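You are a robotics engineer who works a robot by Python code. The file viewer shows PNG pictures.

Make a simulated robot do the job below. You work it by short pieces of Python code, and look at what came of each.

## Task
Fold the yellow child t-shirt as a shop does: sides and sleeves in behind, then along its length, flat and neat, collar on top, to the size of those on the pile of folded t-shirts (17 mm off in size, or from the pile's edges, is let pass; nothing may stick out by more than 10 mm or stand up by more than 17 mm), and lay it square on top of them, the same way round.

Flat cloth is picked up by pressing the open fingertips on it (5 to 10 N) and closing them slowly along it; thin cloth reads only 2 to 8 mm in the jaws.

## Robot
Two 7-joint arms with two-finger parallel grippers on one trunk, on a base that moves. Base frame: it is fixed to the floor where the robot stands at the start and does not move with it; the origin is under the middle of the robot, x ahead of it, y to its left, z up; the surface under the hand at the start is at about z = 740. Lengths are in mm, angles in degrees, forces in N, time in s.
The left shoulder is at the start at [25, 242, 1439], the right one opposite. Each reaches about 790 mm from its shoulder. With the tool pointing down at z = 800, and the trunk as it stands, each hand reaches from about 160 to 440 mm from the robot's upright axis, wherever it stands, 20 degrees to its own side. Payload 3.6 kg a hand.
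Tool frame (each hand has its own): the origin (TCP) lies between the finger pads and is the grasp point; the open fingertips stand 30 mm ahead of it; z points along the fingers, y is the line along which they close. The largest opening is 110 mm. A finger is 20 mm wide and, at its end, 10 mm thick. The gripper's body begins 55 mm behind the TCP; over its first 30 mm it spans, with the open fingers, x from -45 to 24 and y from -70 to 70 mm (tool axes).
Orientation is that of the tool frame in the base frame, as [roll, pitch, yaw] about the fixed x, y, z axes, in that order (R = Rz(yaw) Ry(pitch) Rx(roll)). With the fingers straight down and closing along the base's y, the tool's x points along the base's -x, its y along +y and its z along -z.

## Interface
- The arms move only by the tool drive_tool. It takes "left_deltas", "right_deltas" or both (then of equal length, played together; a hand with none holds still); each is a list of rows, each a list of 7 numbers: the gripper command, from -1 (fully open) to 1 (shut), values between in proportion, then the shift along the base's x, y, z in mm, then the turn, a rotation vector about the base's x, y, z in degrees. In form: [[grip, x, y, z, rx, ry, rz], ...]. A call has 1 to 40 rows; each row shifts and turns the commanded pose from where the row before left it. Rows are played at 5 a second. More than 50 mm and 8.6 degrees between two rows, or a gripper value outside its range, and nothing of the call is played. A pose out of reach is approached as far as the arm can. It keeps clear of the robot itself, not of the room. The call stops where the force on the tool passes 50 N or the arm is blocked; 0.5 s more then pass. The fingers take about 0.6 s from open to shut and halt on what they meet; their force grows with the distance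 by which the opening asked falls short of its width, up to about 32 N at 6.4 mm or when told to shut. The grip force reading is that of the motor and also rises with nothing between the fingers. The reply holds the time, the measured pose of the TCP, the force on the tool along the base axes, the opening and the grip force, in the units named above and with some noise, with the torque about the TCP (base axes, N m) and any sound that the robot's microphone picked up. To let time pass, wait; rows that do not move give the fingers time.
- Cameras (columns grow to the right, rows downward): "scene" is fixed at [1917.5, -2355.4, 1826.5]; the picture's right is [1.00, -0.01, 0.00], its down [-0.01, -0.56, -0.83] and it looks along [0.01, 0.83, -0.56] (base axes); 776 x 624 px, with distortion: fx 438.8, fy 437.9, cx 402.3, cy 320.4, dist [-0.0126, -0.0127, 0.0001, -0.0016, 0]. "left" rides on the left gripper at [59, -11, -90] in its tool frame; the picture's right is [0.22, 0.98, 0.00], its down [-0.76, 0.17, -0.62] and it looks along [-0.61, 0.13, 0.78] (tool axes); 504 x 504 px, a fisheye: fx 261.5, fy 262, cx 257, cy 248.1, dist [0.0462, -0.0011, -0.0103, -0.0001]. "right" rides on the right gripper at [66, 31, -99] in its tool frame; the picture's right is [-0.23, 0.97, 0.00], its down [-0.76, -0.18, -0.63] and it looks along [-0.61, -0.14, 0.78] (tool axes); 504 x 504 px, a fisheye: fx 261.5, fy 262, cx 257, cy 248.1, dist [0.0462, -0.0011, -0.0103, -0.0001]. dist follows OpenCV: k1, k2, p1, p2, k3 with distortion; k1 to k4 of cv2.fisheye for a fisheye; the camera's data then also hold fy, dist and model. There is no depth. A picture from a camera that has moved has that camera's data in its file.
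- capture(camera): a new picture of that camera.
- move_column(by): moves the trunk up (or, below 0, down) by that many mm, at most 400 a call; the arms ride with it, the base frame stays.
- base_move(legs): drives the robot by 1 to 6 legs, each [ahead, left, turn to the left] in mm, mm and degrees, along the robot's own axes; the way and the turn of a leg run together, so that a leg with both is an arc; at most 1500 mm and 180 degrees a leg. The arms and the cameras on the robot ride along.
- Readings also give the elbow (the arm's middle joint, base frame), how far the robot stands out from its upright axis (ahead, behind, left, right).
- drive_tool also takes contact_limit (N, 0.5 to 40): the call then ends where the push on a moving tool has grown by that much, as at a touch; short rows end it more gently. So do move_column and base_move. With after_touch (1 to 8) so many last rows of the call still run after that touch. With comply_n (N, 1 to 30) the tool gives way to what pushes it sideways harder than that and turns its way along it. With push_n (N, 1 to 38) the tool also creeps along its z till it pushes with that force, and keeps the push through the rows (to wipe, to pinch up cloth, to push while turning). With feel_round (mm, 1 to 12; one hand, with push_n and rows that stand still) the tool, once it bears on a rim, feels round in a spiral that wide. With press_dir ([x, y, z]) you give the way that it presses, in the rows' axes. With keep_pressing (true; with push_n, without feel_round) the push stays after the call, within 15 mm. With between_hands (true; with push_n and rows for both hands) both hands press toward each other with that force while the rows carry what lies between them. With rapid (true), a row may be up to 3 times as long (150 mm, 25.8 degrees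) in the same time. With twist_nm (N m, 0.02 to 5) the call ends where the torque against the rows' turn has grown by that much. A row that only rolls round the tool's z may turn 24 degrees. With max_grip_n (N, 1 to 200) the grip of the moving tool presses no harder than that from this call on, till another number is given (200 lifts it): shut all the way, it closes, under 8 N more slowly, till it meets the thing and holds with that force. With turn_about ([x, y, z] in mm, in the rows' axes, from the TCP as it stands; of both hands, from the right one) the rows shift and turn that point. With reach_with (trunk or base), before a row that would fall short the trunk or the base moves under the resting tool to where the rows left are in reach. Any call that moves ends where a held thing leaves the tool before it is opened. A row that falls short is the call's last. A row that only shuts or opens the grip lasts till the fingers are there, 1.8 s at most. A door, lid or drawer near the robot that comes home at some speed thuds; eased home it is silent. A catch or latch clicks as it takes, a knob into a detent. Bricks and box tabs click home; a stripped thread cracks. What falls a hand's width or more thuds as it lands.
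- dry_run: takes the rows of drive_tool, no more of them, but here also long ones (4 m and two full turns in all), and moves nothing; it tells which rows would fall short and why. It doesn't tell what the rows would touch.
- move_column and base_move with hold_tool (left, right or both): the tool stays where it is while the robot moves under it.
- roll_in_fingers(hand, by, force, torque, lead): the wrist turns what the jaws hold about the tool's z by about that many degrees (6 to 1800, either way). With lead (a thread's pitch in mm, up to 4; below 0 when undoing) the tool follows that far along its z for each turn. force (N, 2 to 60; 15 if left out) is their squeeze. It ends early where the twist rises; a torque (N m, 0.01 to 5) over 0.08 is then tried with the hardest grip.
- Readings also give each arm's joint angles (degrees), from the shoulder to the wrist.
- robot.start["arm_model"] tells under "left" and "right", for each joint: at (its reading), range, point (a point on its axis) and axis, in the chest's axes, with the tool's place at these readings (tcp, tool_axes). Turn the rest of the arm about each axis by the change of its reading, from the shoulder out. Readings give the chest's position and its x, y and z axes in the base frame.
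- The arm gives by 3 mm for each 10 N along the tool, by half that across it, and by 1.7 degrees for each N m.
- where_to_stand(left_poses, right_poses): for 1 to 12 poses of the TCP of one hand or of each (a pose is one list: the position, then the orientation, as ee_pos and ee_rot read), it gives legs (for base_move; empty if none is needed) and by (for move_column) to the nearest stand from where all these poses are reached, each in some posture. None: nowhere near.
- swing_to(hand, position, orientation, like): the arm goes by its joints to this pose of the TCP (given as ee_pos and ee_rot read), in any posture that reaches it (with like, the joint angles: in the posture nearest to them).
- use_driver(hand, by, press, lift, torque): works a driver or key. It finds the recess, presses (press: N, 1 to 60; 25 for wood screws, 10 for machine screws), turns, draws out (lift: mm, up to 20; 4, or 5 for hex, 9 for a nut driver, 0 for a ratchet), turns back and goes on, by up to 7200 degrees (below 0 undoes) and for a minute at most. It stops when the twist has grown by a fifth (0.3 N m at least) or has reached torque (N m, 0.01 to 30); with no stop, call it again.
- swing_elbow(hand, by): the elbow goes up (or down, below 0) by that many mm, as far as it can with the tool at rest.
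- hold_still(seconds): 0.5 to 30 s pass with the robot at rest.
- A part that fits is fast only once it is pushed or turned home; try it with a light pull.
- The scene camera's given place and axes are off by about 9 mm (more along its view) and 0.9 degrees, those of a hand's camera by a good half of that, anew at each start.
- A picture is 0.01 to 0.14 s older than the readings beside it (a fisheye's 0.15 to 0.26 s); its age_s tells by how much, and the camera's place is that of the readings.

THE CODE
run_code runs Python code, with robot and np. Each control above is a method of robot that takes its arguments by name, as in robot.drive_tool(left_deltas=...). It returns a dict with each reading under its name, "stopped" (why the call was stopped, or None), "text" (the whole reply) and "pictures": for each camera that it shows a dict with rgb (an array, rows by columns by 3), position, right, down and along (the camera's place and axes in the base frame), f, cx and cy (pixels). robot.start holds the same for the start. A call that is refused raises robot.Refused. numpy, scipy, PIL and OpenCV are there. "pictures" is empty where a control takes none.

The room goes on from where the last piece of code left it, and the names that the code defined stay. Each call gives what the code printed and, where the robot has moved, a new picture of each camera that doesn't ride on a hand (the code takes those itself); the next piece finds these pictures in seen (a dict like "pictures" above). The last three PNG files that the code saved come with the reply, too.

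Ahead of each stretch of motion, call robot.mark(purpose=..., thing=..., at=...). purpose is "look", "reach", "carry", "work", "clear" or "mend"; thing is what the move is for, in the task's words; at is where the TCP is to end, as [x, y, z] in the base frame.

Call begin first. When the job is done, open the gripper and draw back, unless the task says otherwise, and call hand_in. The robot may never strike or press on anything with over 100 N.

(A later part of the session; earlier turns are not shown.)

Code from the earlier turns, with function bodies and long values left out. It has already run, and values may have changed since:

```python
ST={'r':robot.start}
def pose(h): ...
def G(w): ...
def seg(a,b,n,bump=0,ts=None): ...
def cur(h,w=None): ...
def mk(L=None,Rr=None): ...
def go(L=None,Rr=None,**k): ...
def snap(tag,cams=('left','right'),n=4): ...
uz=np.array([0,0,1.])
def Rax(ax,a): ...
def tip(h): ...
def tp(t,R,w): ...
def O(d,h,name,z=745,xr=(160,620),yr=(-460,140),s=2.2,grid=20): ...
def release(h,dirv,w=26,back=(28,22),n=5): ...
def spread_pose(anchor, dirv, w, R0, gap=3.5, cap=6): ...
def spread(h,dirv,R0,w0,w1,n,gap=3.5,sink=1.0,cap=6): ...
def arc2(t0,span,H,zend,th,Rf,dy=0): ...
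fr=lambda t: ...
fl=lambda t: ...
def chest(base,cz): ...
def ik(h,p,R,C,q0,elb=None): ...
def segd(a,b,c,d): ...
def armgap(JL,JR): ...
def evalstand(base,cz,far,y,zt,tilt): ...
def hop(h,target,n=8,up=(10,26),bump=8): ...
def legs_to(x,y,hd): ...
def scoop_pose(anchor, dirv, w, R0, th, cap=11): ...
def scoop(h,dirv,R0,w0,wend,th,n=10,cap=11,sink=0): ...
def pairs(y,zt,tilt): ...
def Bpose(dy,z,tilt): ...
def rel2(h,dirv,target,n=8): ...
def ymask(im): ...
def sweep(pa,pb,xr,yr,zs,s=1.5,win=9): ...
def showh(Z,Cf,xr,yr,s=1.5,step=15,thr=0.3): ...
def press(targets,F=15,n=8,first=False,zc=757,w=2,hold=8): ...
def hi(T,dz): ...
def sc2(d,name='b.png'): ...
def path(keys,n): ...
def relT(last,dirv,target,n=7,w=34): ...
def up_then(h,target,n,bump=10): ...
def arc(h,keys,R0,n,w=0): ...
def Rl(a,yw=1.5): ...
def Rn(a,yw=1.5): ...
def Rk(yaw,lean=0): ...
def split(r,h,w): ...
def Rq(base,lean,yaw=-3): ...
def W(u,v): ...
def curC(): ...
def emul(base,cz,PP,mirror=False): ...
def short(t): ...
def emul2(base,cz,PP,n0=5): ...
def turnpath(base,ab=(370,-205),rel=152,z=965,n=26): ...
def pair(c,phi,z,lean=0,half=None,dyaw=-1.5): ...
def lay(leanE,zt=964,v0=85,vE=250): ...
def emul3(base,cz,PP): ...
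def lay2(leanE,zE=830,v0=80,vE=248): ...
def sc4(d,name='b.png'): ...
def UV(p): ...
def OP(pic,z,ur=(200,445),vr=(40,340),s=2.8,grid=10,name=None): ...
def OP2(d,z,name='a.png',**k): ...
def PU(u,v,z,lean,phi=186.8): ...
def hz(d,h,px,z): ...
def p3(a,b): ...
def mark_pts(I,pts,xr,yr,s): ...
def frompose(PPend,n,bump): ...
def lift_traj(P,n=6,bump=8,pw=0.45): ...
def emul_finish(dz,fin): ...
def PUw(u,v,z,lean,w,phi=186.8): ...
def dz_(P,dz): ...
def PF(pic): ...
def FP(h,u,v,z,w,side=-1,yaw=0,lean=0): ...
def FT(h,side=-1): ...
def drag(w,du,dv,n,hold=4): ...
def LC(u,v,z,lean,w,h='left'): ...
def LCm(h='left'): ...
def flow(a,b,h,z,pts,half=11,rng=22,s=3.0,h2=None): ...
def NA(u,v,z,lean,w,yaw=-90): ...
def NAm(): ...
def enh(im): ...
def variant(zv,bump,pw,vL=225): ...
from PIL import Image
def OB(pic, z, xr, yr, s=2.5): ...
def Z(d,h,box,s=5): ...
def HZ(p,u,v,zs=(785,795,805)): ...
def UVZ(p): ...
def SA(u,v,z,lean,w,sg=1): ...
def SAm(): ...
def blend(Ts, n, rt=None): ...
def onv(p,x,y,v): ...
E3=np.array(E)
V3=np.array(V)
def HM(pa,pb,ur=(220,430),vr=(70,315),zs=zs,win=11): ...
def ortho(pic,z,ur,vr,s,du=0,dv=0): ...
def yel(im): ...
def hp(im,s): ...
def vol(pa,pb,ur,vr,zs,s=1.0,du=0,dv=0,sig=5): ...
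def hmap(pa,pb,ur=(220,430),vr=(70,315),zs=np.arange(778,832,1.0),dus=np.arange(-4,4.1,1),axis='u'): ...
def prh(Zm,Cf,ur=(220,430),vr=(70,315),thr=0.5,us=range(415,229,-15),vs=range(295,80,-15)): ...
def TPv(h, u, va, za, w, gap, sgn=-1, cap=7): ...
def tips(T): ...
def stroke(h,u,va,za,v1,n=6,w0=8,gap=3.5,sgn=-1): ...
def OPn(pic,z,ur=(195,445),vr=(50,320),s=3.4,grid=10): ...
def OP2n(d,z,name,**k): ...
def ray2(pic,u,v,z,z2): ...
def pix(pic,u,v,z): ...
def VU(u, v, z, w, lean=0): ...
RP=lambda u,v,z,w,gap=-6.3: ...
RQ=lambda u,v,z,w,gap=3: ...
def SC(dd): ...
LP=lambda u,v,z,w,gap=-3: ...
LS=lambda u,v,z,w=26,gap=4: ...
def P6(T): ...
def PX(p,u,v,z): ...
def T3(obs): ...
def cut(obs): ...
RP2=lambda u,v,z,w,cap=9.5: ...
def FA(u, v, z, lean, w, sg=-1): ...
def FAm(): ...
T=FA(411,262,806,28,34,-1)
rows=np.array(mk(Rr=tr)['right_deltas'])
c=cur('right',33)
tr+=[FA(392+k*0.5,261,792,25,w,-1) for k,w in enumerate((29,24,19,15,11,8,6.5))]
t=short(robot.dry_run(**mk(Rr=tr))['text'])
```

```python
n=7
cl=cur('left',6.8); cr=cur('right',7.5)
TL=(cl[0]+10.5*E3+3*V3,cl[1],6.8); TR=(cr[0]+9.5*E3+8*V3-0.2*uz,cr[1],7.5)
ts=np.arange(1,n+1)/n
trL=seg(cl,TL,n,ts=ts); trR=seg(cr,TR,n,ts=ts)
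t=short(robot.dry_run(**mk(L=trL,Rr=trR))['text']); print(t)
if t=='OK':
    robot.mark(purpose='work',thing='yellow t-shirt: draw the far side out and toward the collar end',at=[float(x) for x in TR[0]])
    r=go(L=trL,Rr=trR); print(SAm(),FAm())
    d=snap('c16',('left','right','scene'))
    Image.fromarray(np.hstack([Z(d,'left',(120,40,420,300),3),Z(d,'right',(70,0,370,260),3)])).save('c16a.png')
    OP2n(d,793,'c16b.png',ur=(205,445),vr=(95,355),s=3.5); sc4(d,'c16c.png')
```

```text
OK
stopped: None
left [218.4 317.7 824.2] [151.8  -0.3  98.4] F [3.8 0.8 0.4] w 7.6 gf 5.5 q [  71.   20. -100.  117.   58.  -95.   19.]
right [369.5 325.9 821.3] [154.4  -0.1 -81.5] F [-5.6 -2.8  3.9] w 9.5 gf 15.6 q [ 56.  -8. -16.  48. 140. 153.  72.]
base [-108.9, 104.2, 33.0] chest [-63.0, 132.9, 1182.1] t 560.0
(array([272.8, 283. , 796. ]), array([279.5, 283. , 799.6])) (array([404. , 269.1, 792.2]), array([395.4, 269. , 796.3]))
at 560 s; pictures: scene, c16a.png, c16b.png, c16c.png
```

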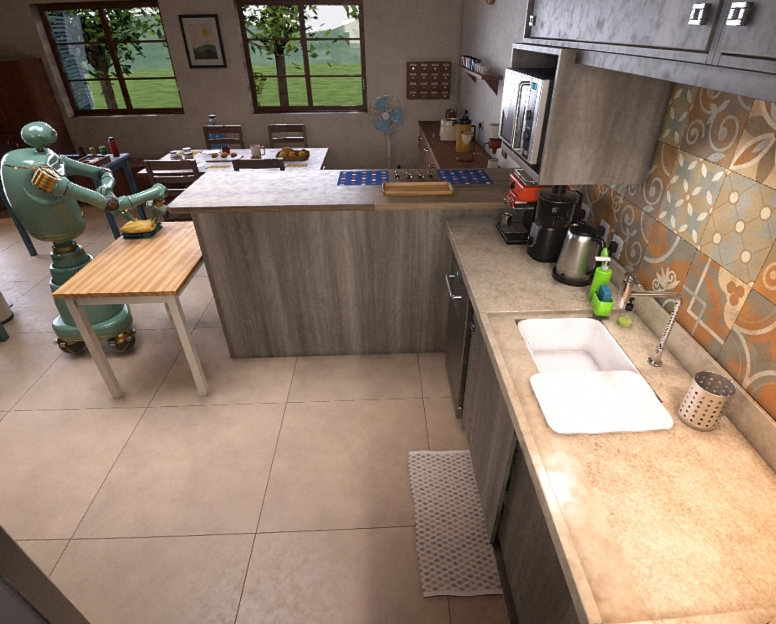

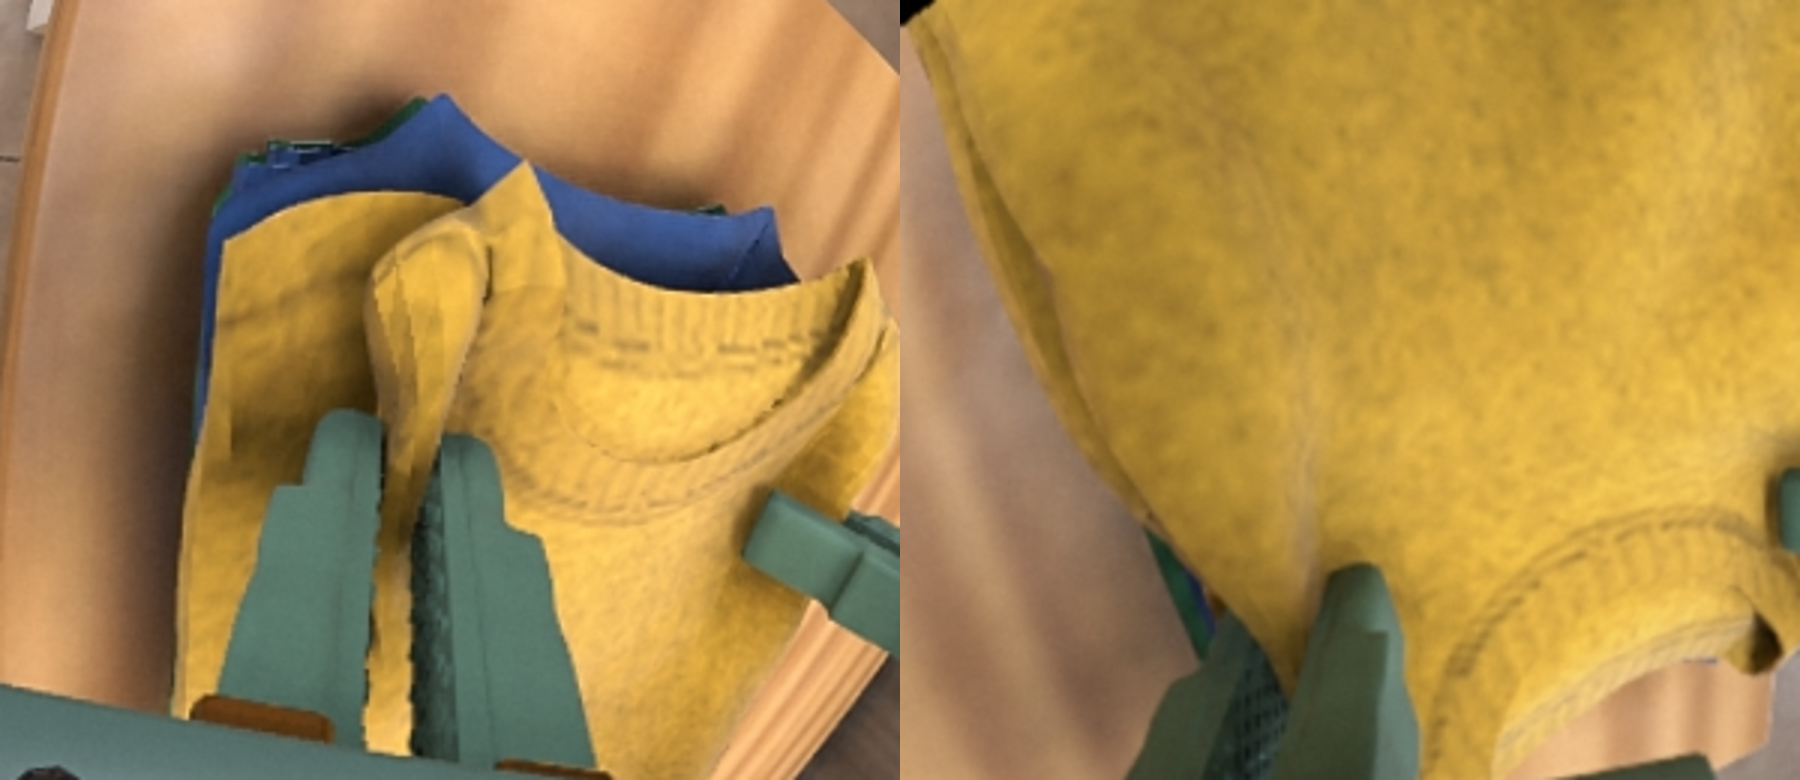

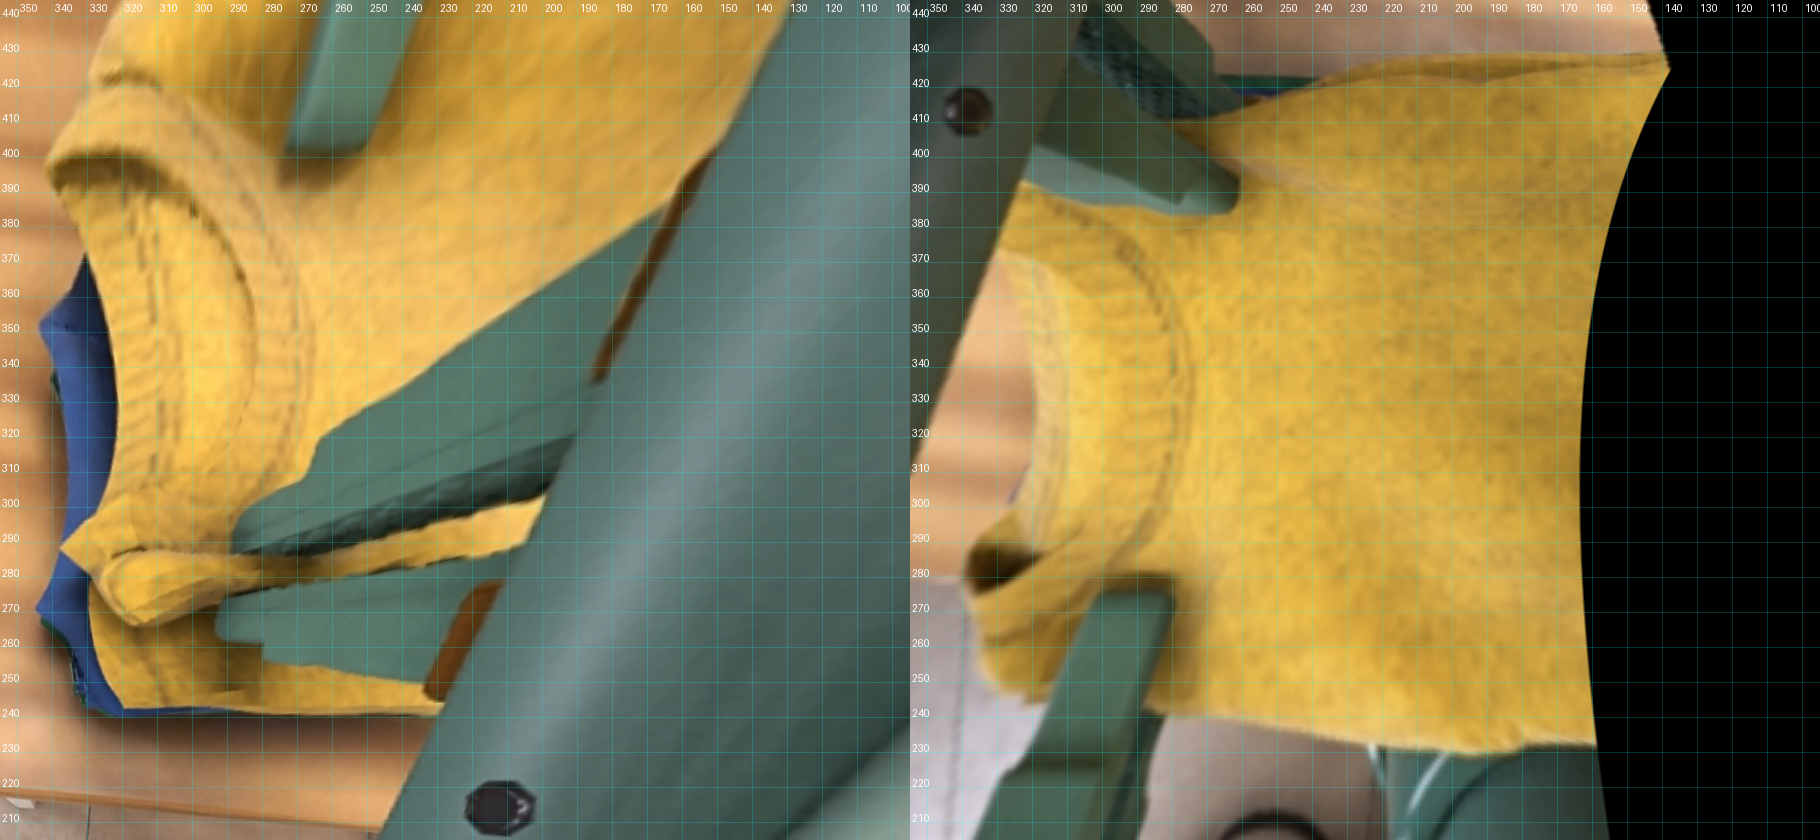

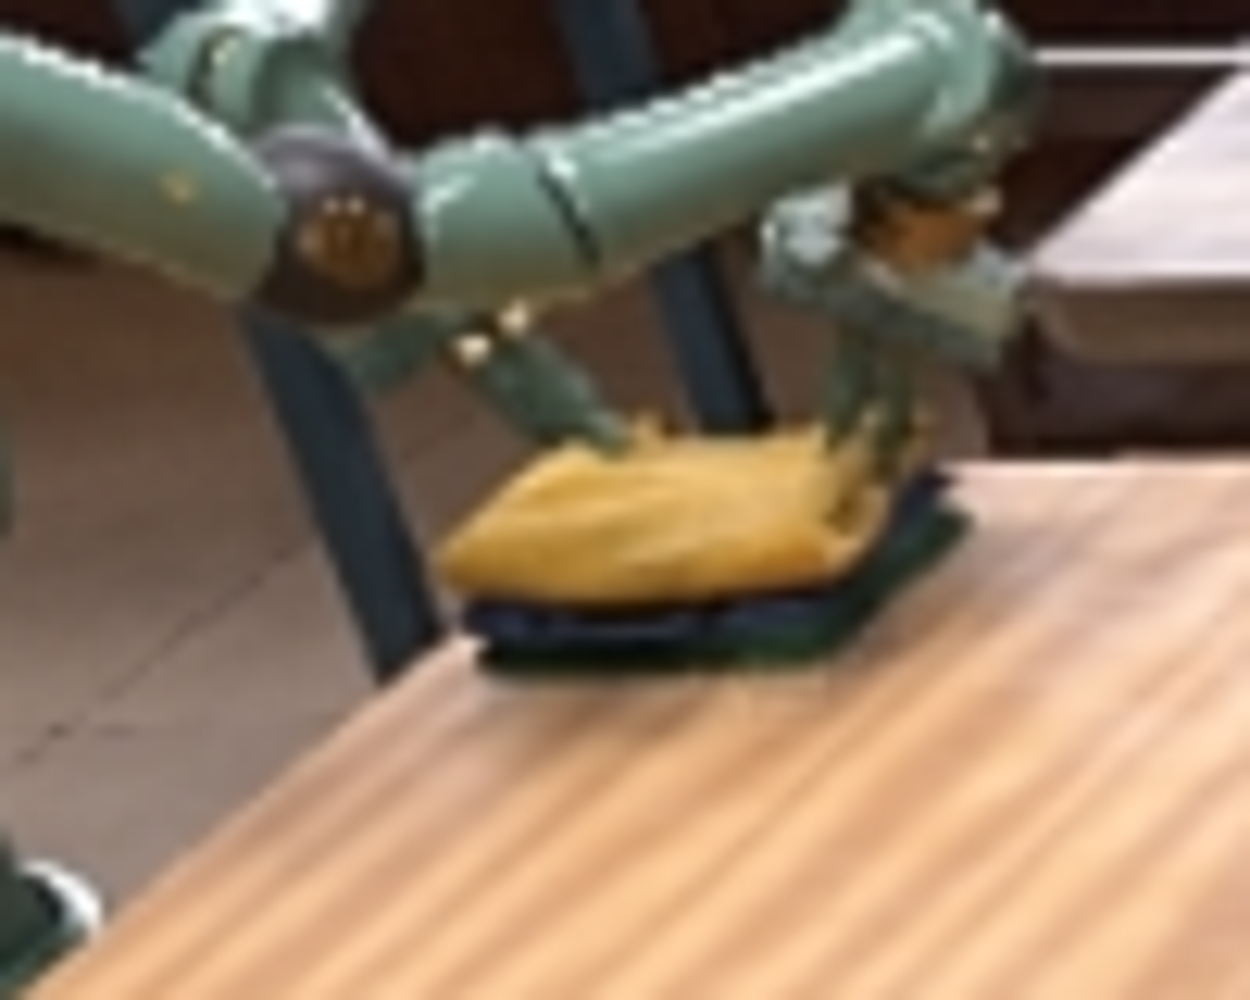

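```python
n=5
cl=cur('left',6.8); cr=cur('right',7.5)
TL=(cl[0]-7*E3+2*V3,cl[1],6.8); TR=(cr[0]-7.5*E3+1.5*V3,cr[1],7.5)
trL=seg(cl,TL,n); trR=seg(cr,TR,n)
TL2=(TL[0]-4.2*uz,TL[1],6.8)
trL+=seg(TL,TL2,3)
trR+=[FA(396.7,270.5,792.1,25.5,w,-1) for w in (12,18,25)]
trL+=[TL2]*2; trR+=[FA(396.7,270.5,792.1,25.5,w,-1) for w in (32,36)]
t=short(robot.dry_run(**mk(L=trL,Rr=trR))['text']); print(t)
if t=='OK':
    robot.mark(purpose='work',thing='yellow t-shirt: centre it and let go of the far edge',at=[float(x) for x in trR[-1][0]])
    r=go(L=trL,Rr=trR); print(SAm(),FAm())
    d=snap('c17',('left','right','scene'))
    Image.fromarray(np.hstack([Z(d,'left',(120,40,420,300),3),Z(d,'right',(70,0,370,260),3)])).save('c17a.png')
    OP2n(d,793,'c17b.png',ur=(205,445),vr=(95,355),s=3.5); sc4(d,'c17c.png')
```

```text
OK
stopped: None
left [211.3 318.3 820.4] [152.   -0.2  98.4] F [0.3 0.2 1.1] w 7.3 gf 4.2 q [  70.   21. -101.  118.   57.  -95.   19.]
right [352.4 325.  826.2] [155.   -0.1 -81.8] F [ 1.  -0.4 -0.2] w 36.1 gf 0.5 q [ 53.  -6. -20.  57. 139. 160.  72.]
base [-108.9, 104.2, 33.0] chest [-62.4, 133.4, 1182.0] t 562.4
(array([265.9, 284.6, 792.2]), array([272.3, 284.6, 795.6])) (array([399.3, 270.7, 791.4]), array([366.6, 270.7, 806.6]))
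at 562 s; pictures: scene, c17a.png, c17b.png, c17c.png
```

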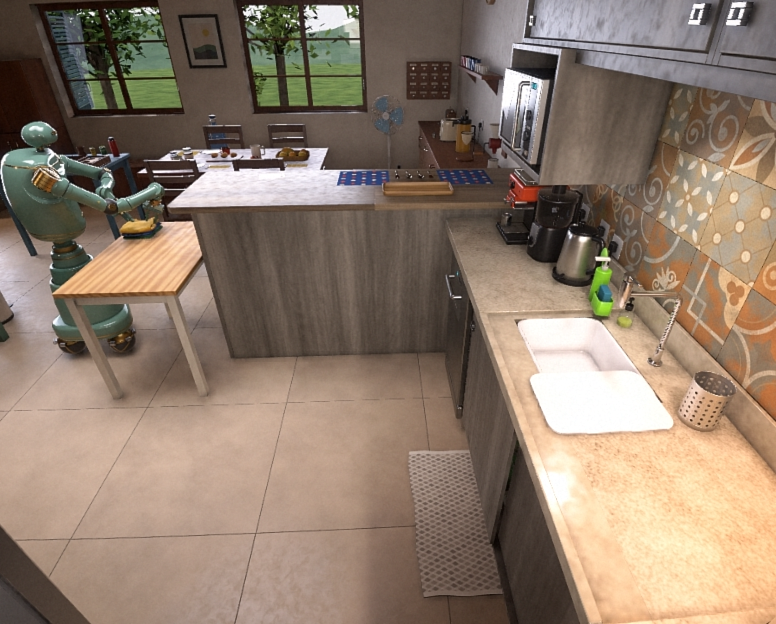

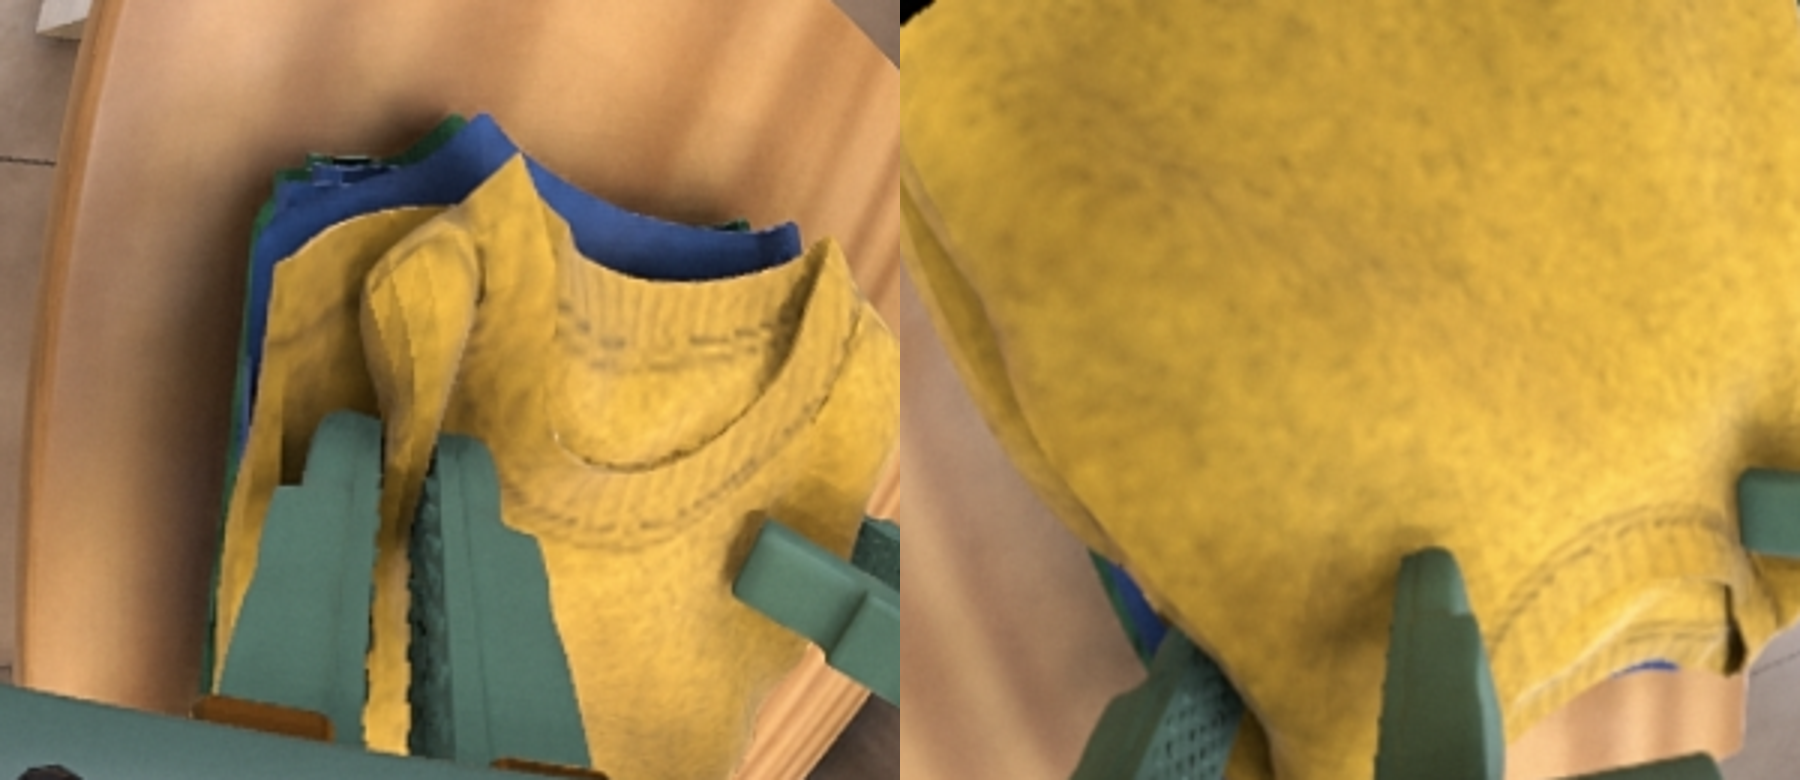

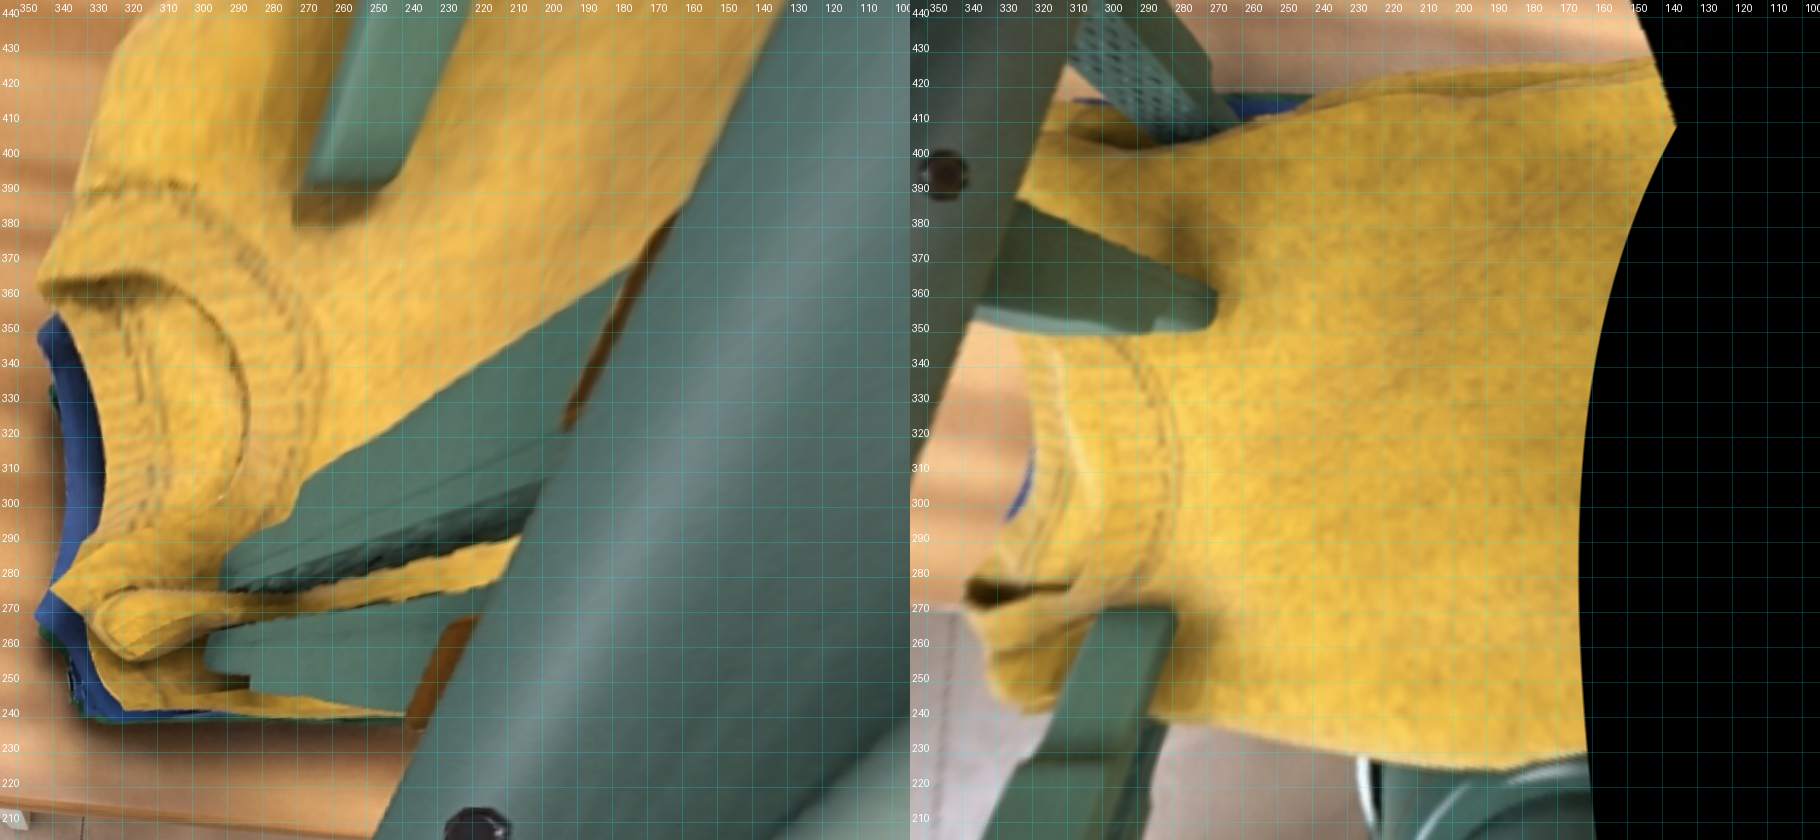

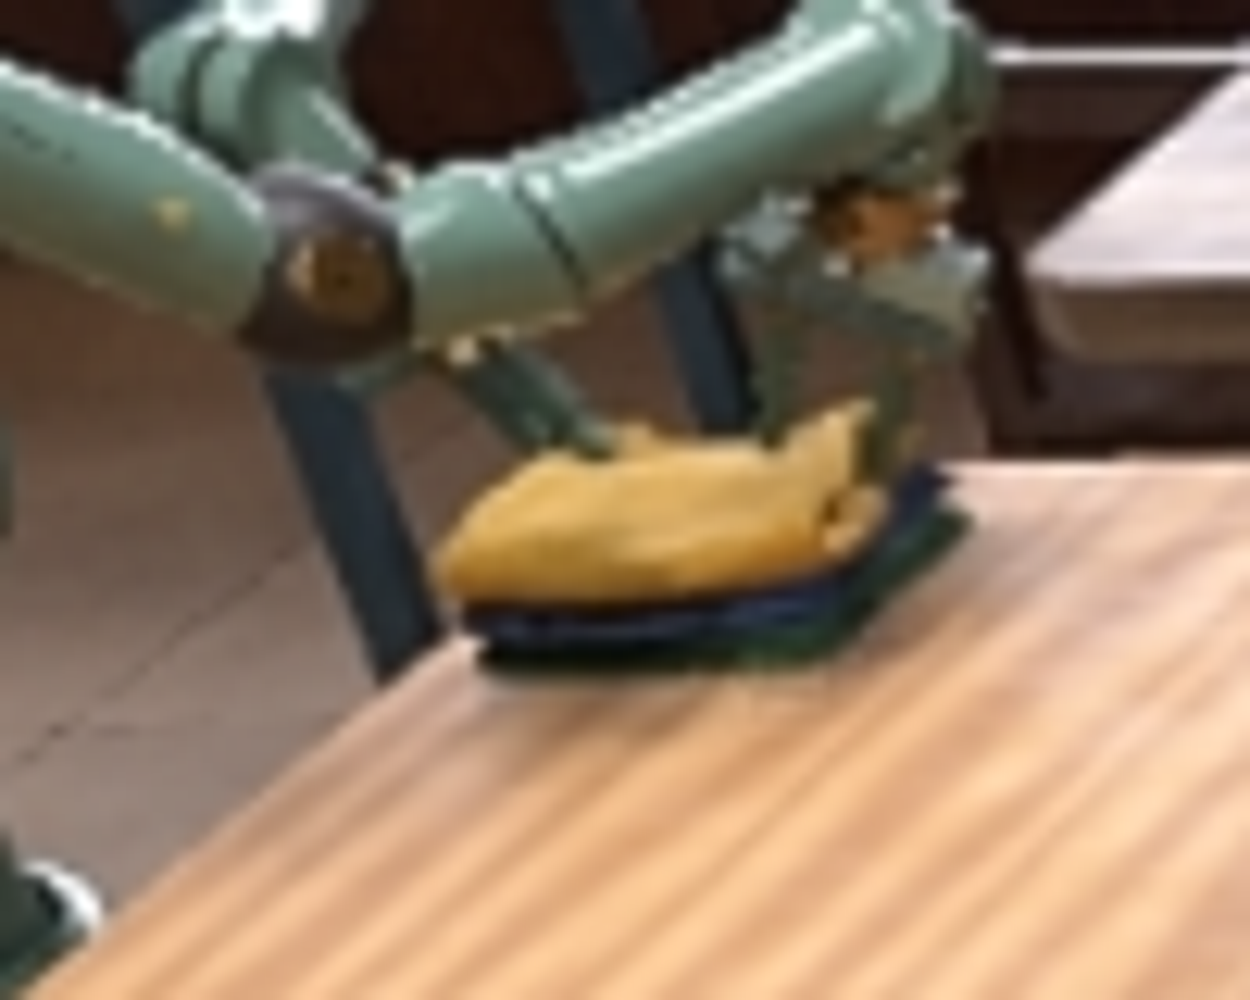

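```python
tr=blend([cur('right',36),FA(410,270.5,791.5,25,42,-1),FA(426,270.5,791,22,50,-1)],8)
t=short(robot.dry_run(**mk(Rr=tr))['text']); print(t)
if t=='OK':
    robot.mark(purpose='work',thing='yellow t-shirt: lay the far edge flat',at=[float(x) for x in tr[-1][0]])
    r=go(Rr=tr); print(SAm(),FAm())
    d=snap('c18',('left','right','scene'))
    Image.fromarray(np.hstack([Z(d,'left',(120,40,420,300),3),Z(d,'right',(70,20,370,280),3)])).save('c18a.png')
    OP2n(d,793,'c18b.png',ur=(205,445),vr=(95,355),s=3.5); sc4(d,'c18c.png')
```

```text
OK
stopped: None
left [211.3 318.3 820.4] [152.   -0.2  98.4] F [0.3 0.2 1.1] w 7.3 gf 4.1 q [  70.   21. -101.  118.   57.  -95.   19.]
right [370.4 328.  828.5] [157.9   0.  -81.8] F [ 0.8 -0.1 -0.3] w 49.3 gf 0.1 q [ 55.  -7. -19.  54. 141. 154.  75.]
base [-108.9, 104.2, 33.0] chest [-62.4, 133.4, 1182.0] t 564.5
(array([265.9, 284.6, 792.2]), array([272.3, 284.6, 795.6])) (array([425.4, 271.1, 791.4]), array([379.7, 271.2, 810. ]))
at 564 s; pictures: scene, c18a.png, c18b.png, c18c.png
```

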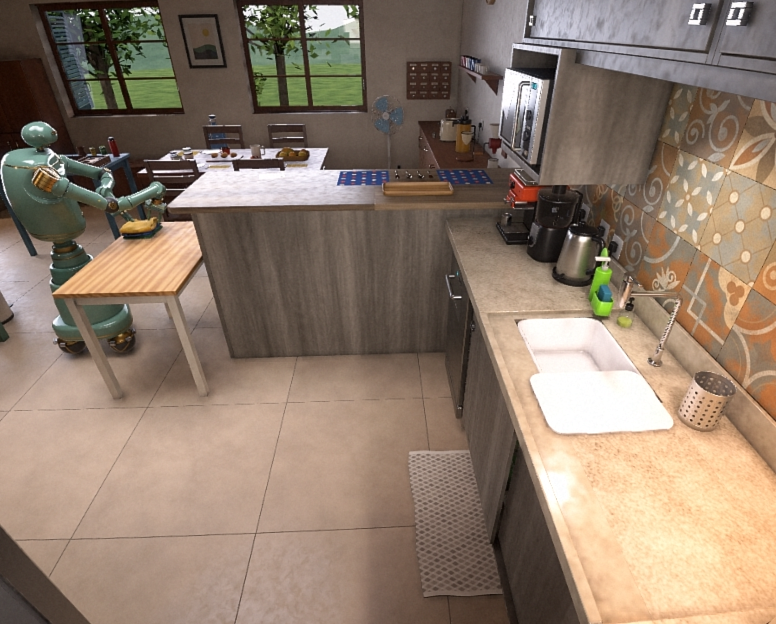

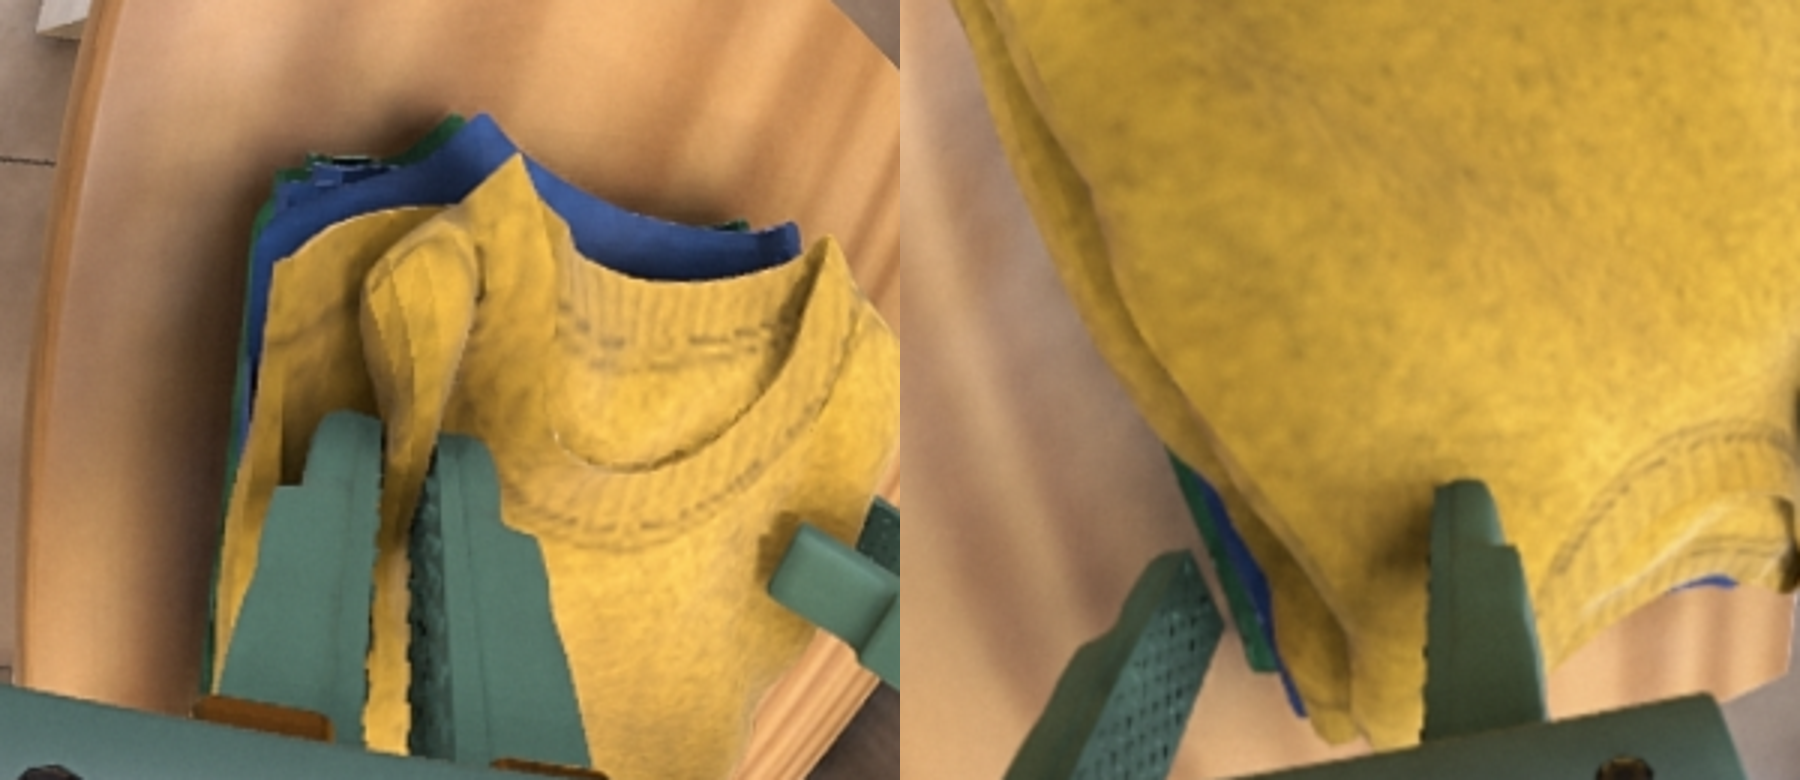

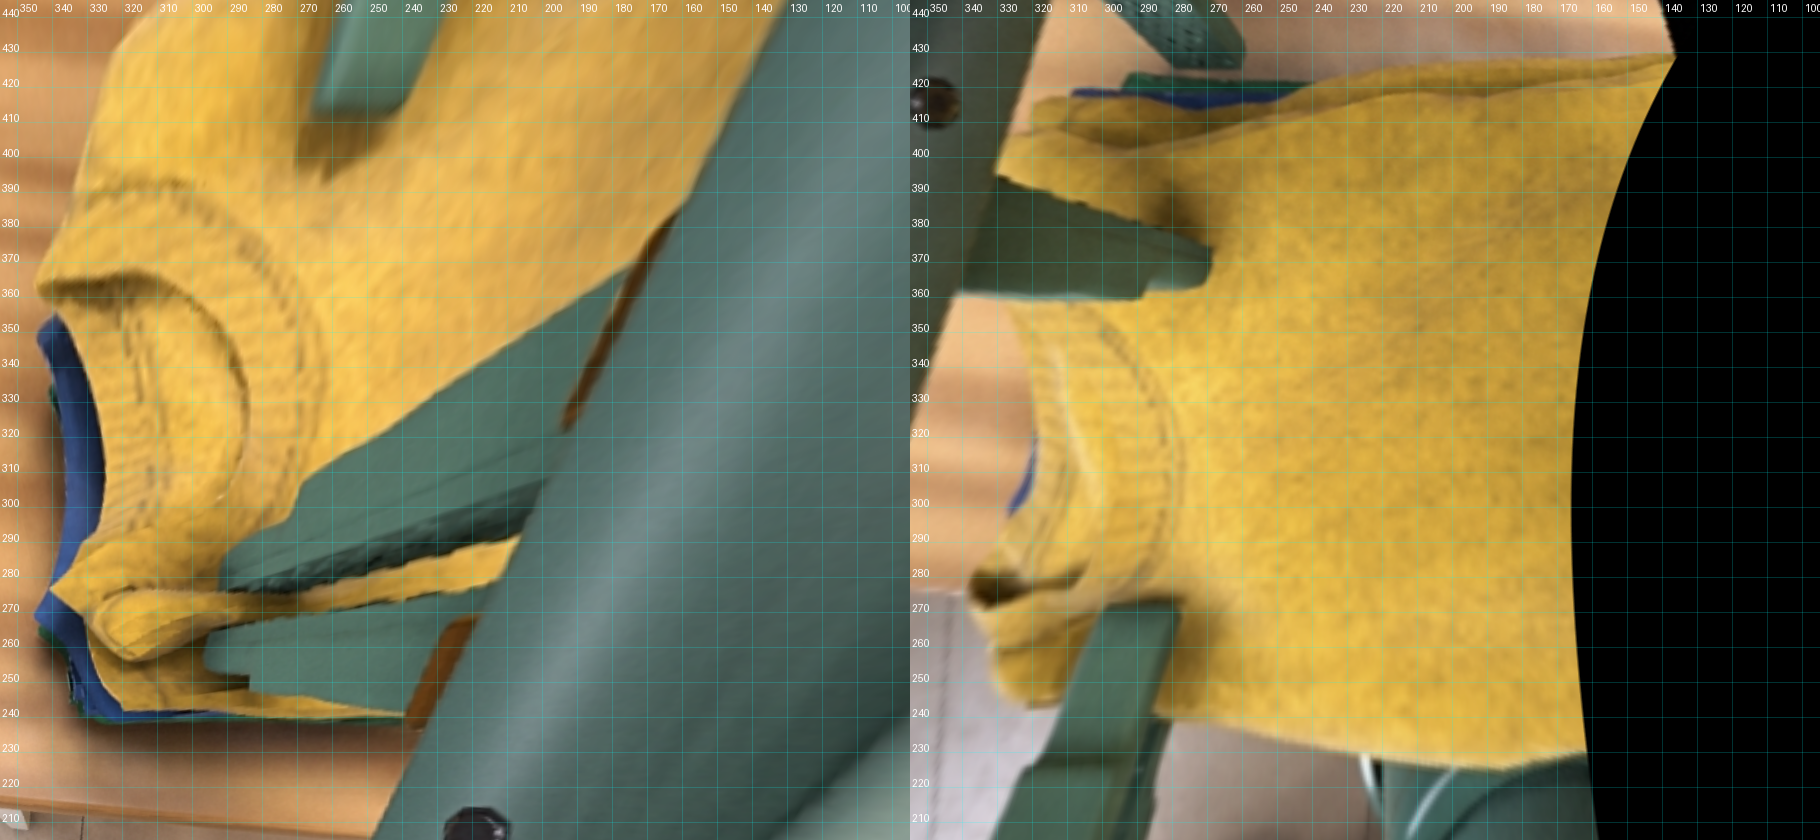

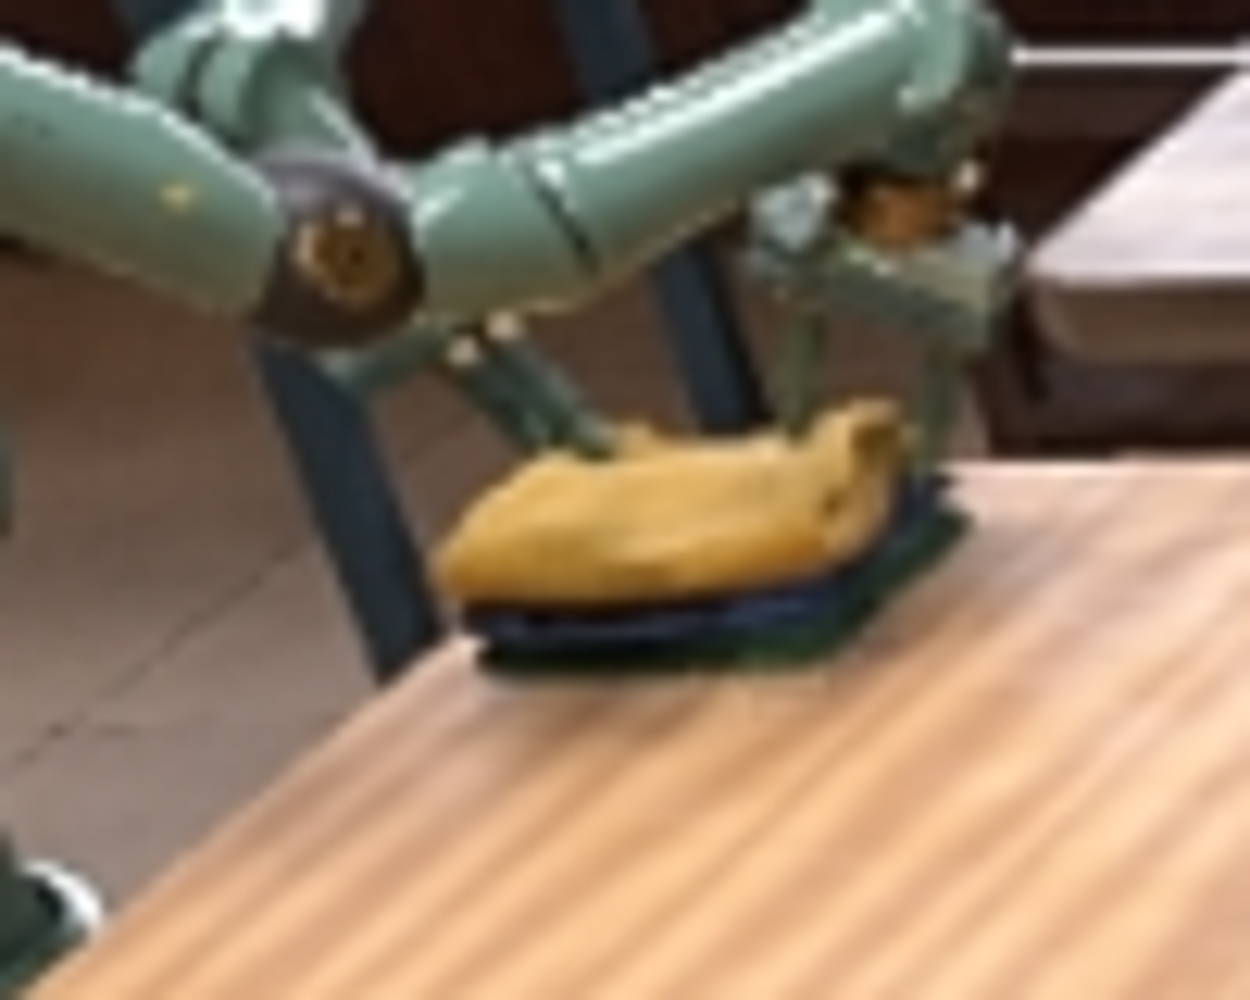

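```python
def FU(u,v,z,lean,w):
    a=np.radians(lean); return FA(u+w*np.cos(a),v,z-w*np.sin(a),lean,w,-1)
K=[cur('right',50),FU(375,274,801,18,56),FU(376,276,794.5,16,58),FU(386,277,792.8,15,56),FU(397,277,792.5,15,50),FU(405,277,792.5,15,46)]
tr=blend(K,14)
t=short(robot.dry_run(**mk(Rr=tr))['text']); print(t)
if t=='OK':
    robot.mark(purpose='work',thing='yellow t-shirt: smooth the far edge outward',at=[float(x) for x in tr[-1][0]])
    r=go(Rr=tr); print(SAm(),FAm())
    d=snap('c19',('left','right','scene'))
    Image.fromarray(np.hstack([Z(d,'left',(120,40,420,300),3),Z(d,'right',(70,20,370,280),3)])).save('c19a.png')
    OP2n(d,793,'c19b.png',ur=(205,445),vr=(95,355),s=3.5); sc4(d,'c19c.png')
```

```text
OK
stopped: None
left [211.8 318.4 820.7] [151.8  -0.3  98.4] F [3.4 0.7 1. ] w 7.6 gf 5.4 q [  70.   21. -101.  118.   57.  -95.   19.]
right [388.2 337.1 817.3] [164.5   0.1 -81.4] F [-5.8 -0.5  6.4] w 46.8 gf 4.4 q [ 54. -10. -13.  52. 138. 142.  79.]
base [-108.9, 104.2, 33.0] chest [-63.2, 133.1, 1182.1] t 567.7
(array([266.4, 284.7, 792.5]), array([273.1, 284.6, 796.1])) (array([447.3, 277.7, 782.1]), array([402.2, 277.4, 794.6]))
at 568 s; pictures: scene, c19a.png, c19b.png, c19c.png
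```

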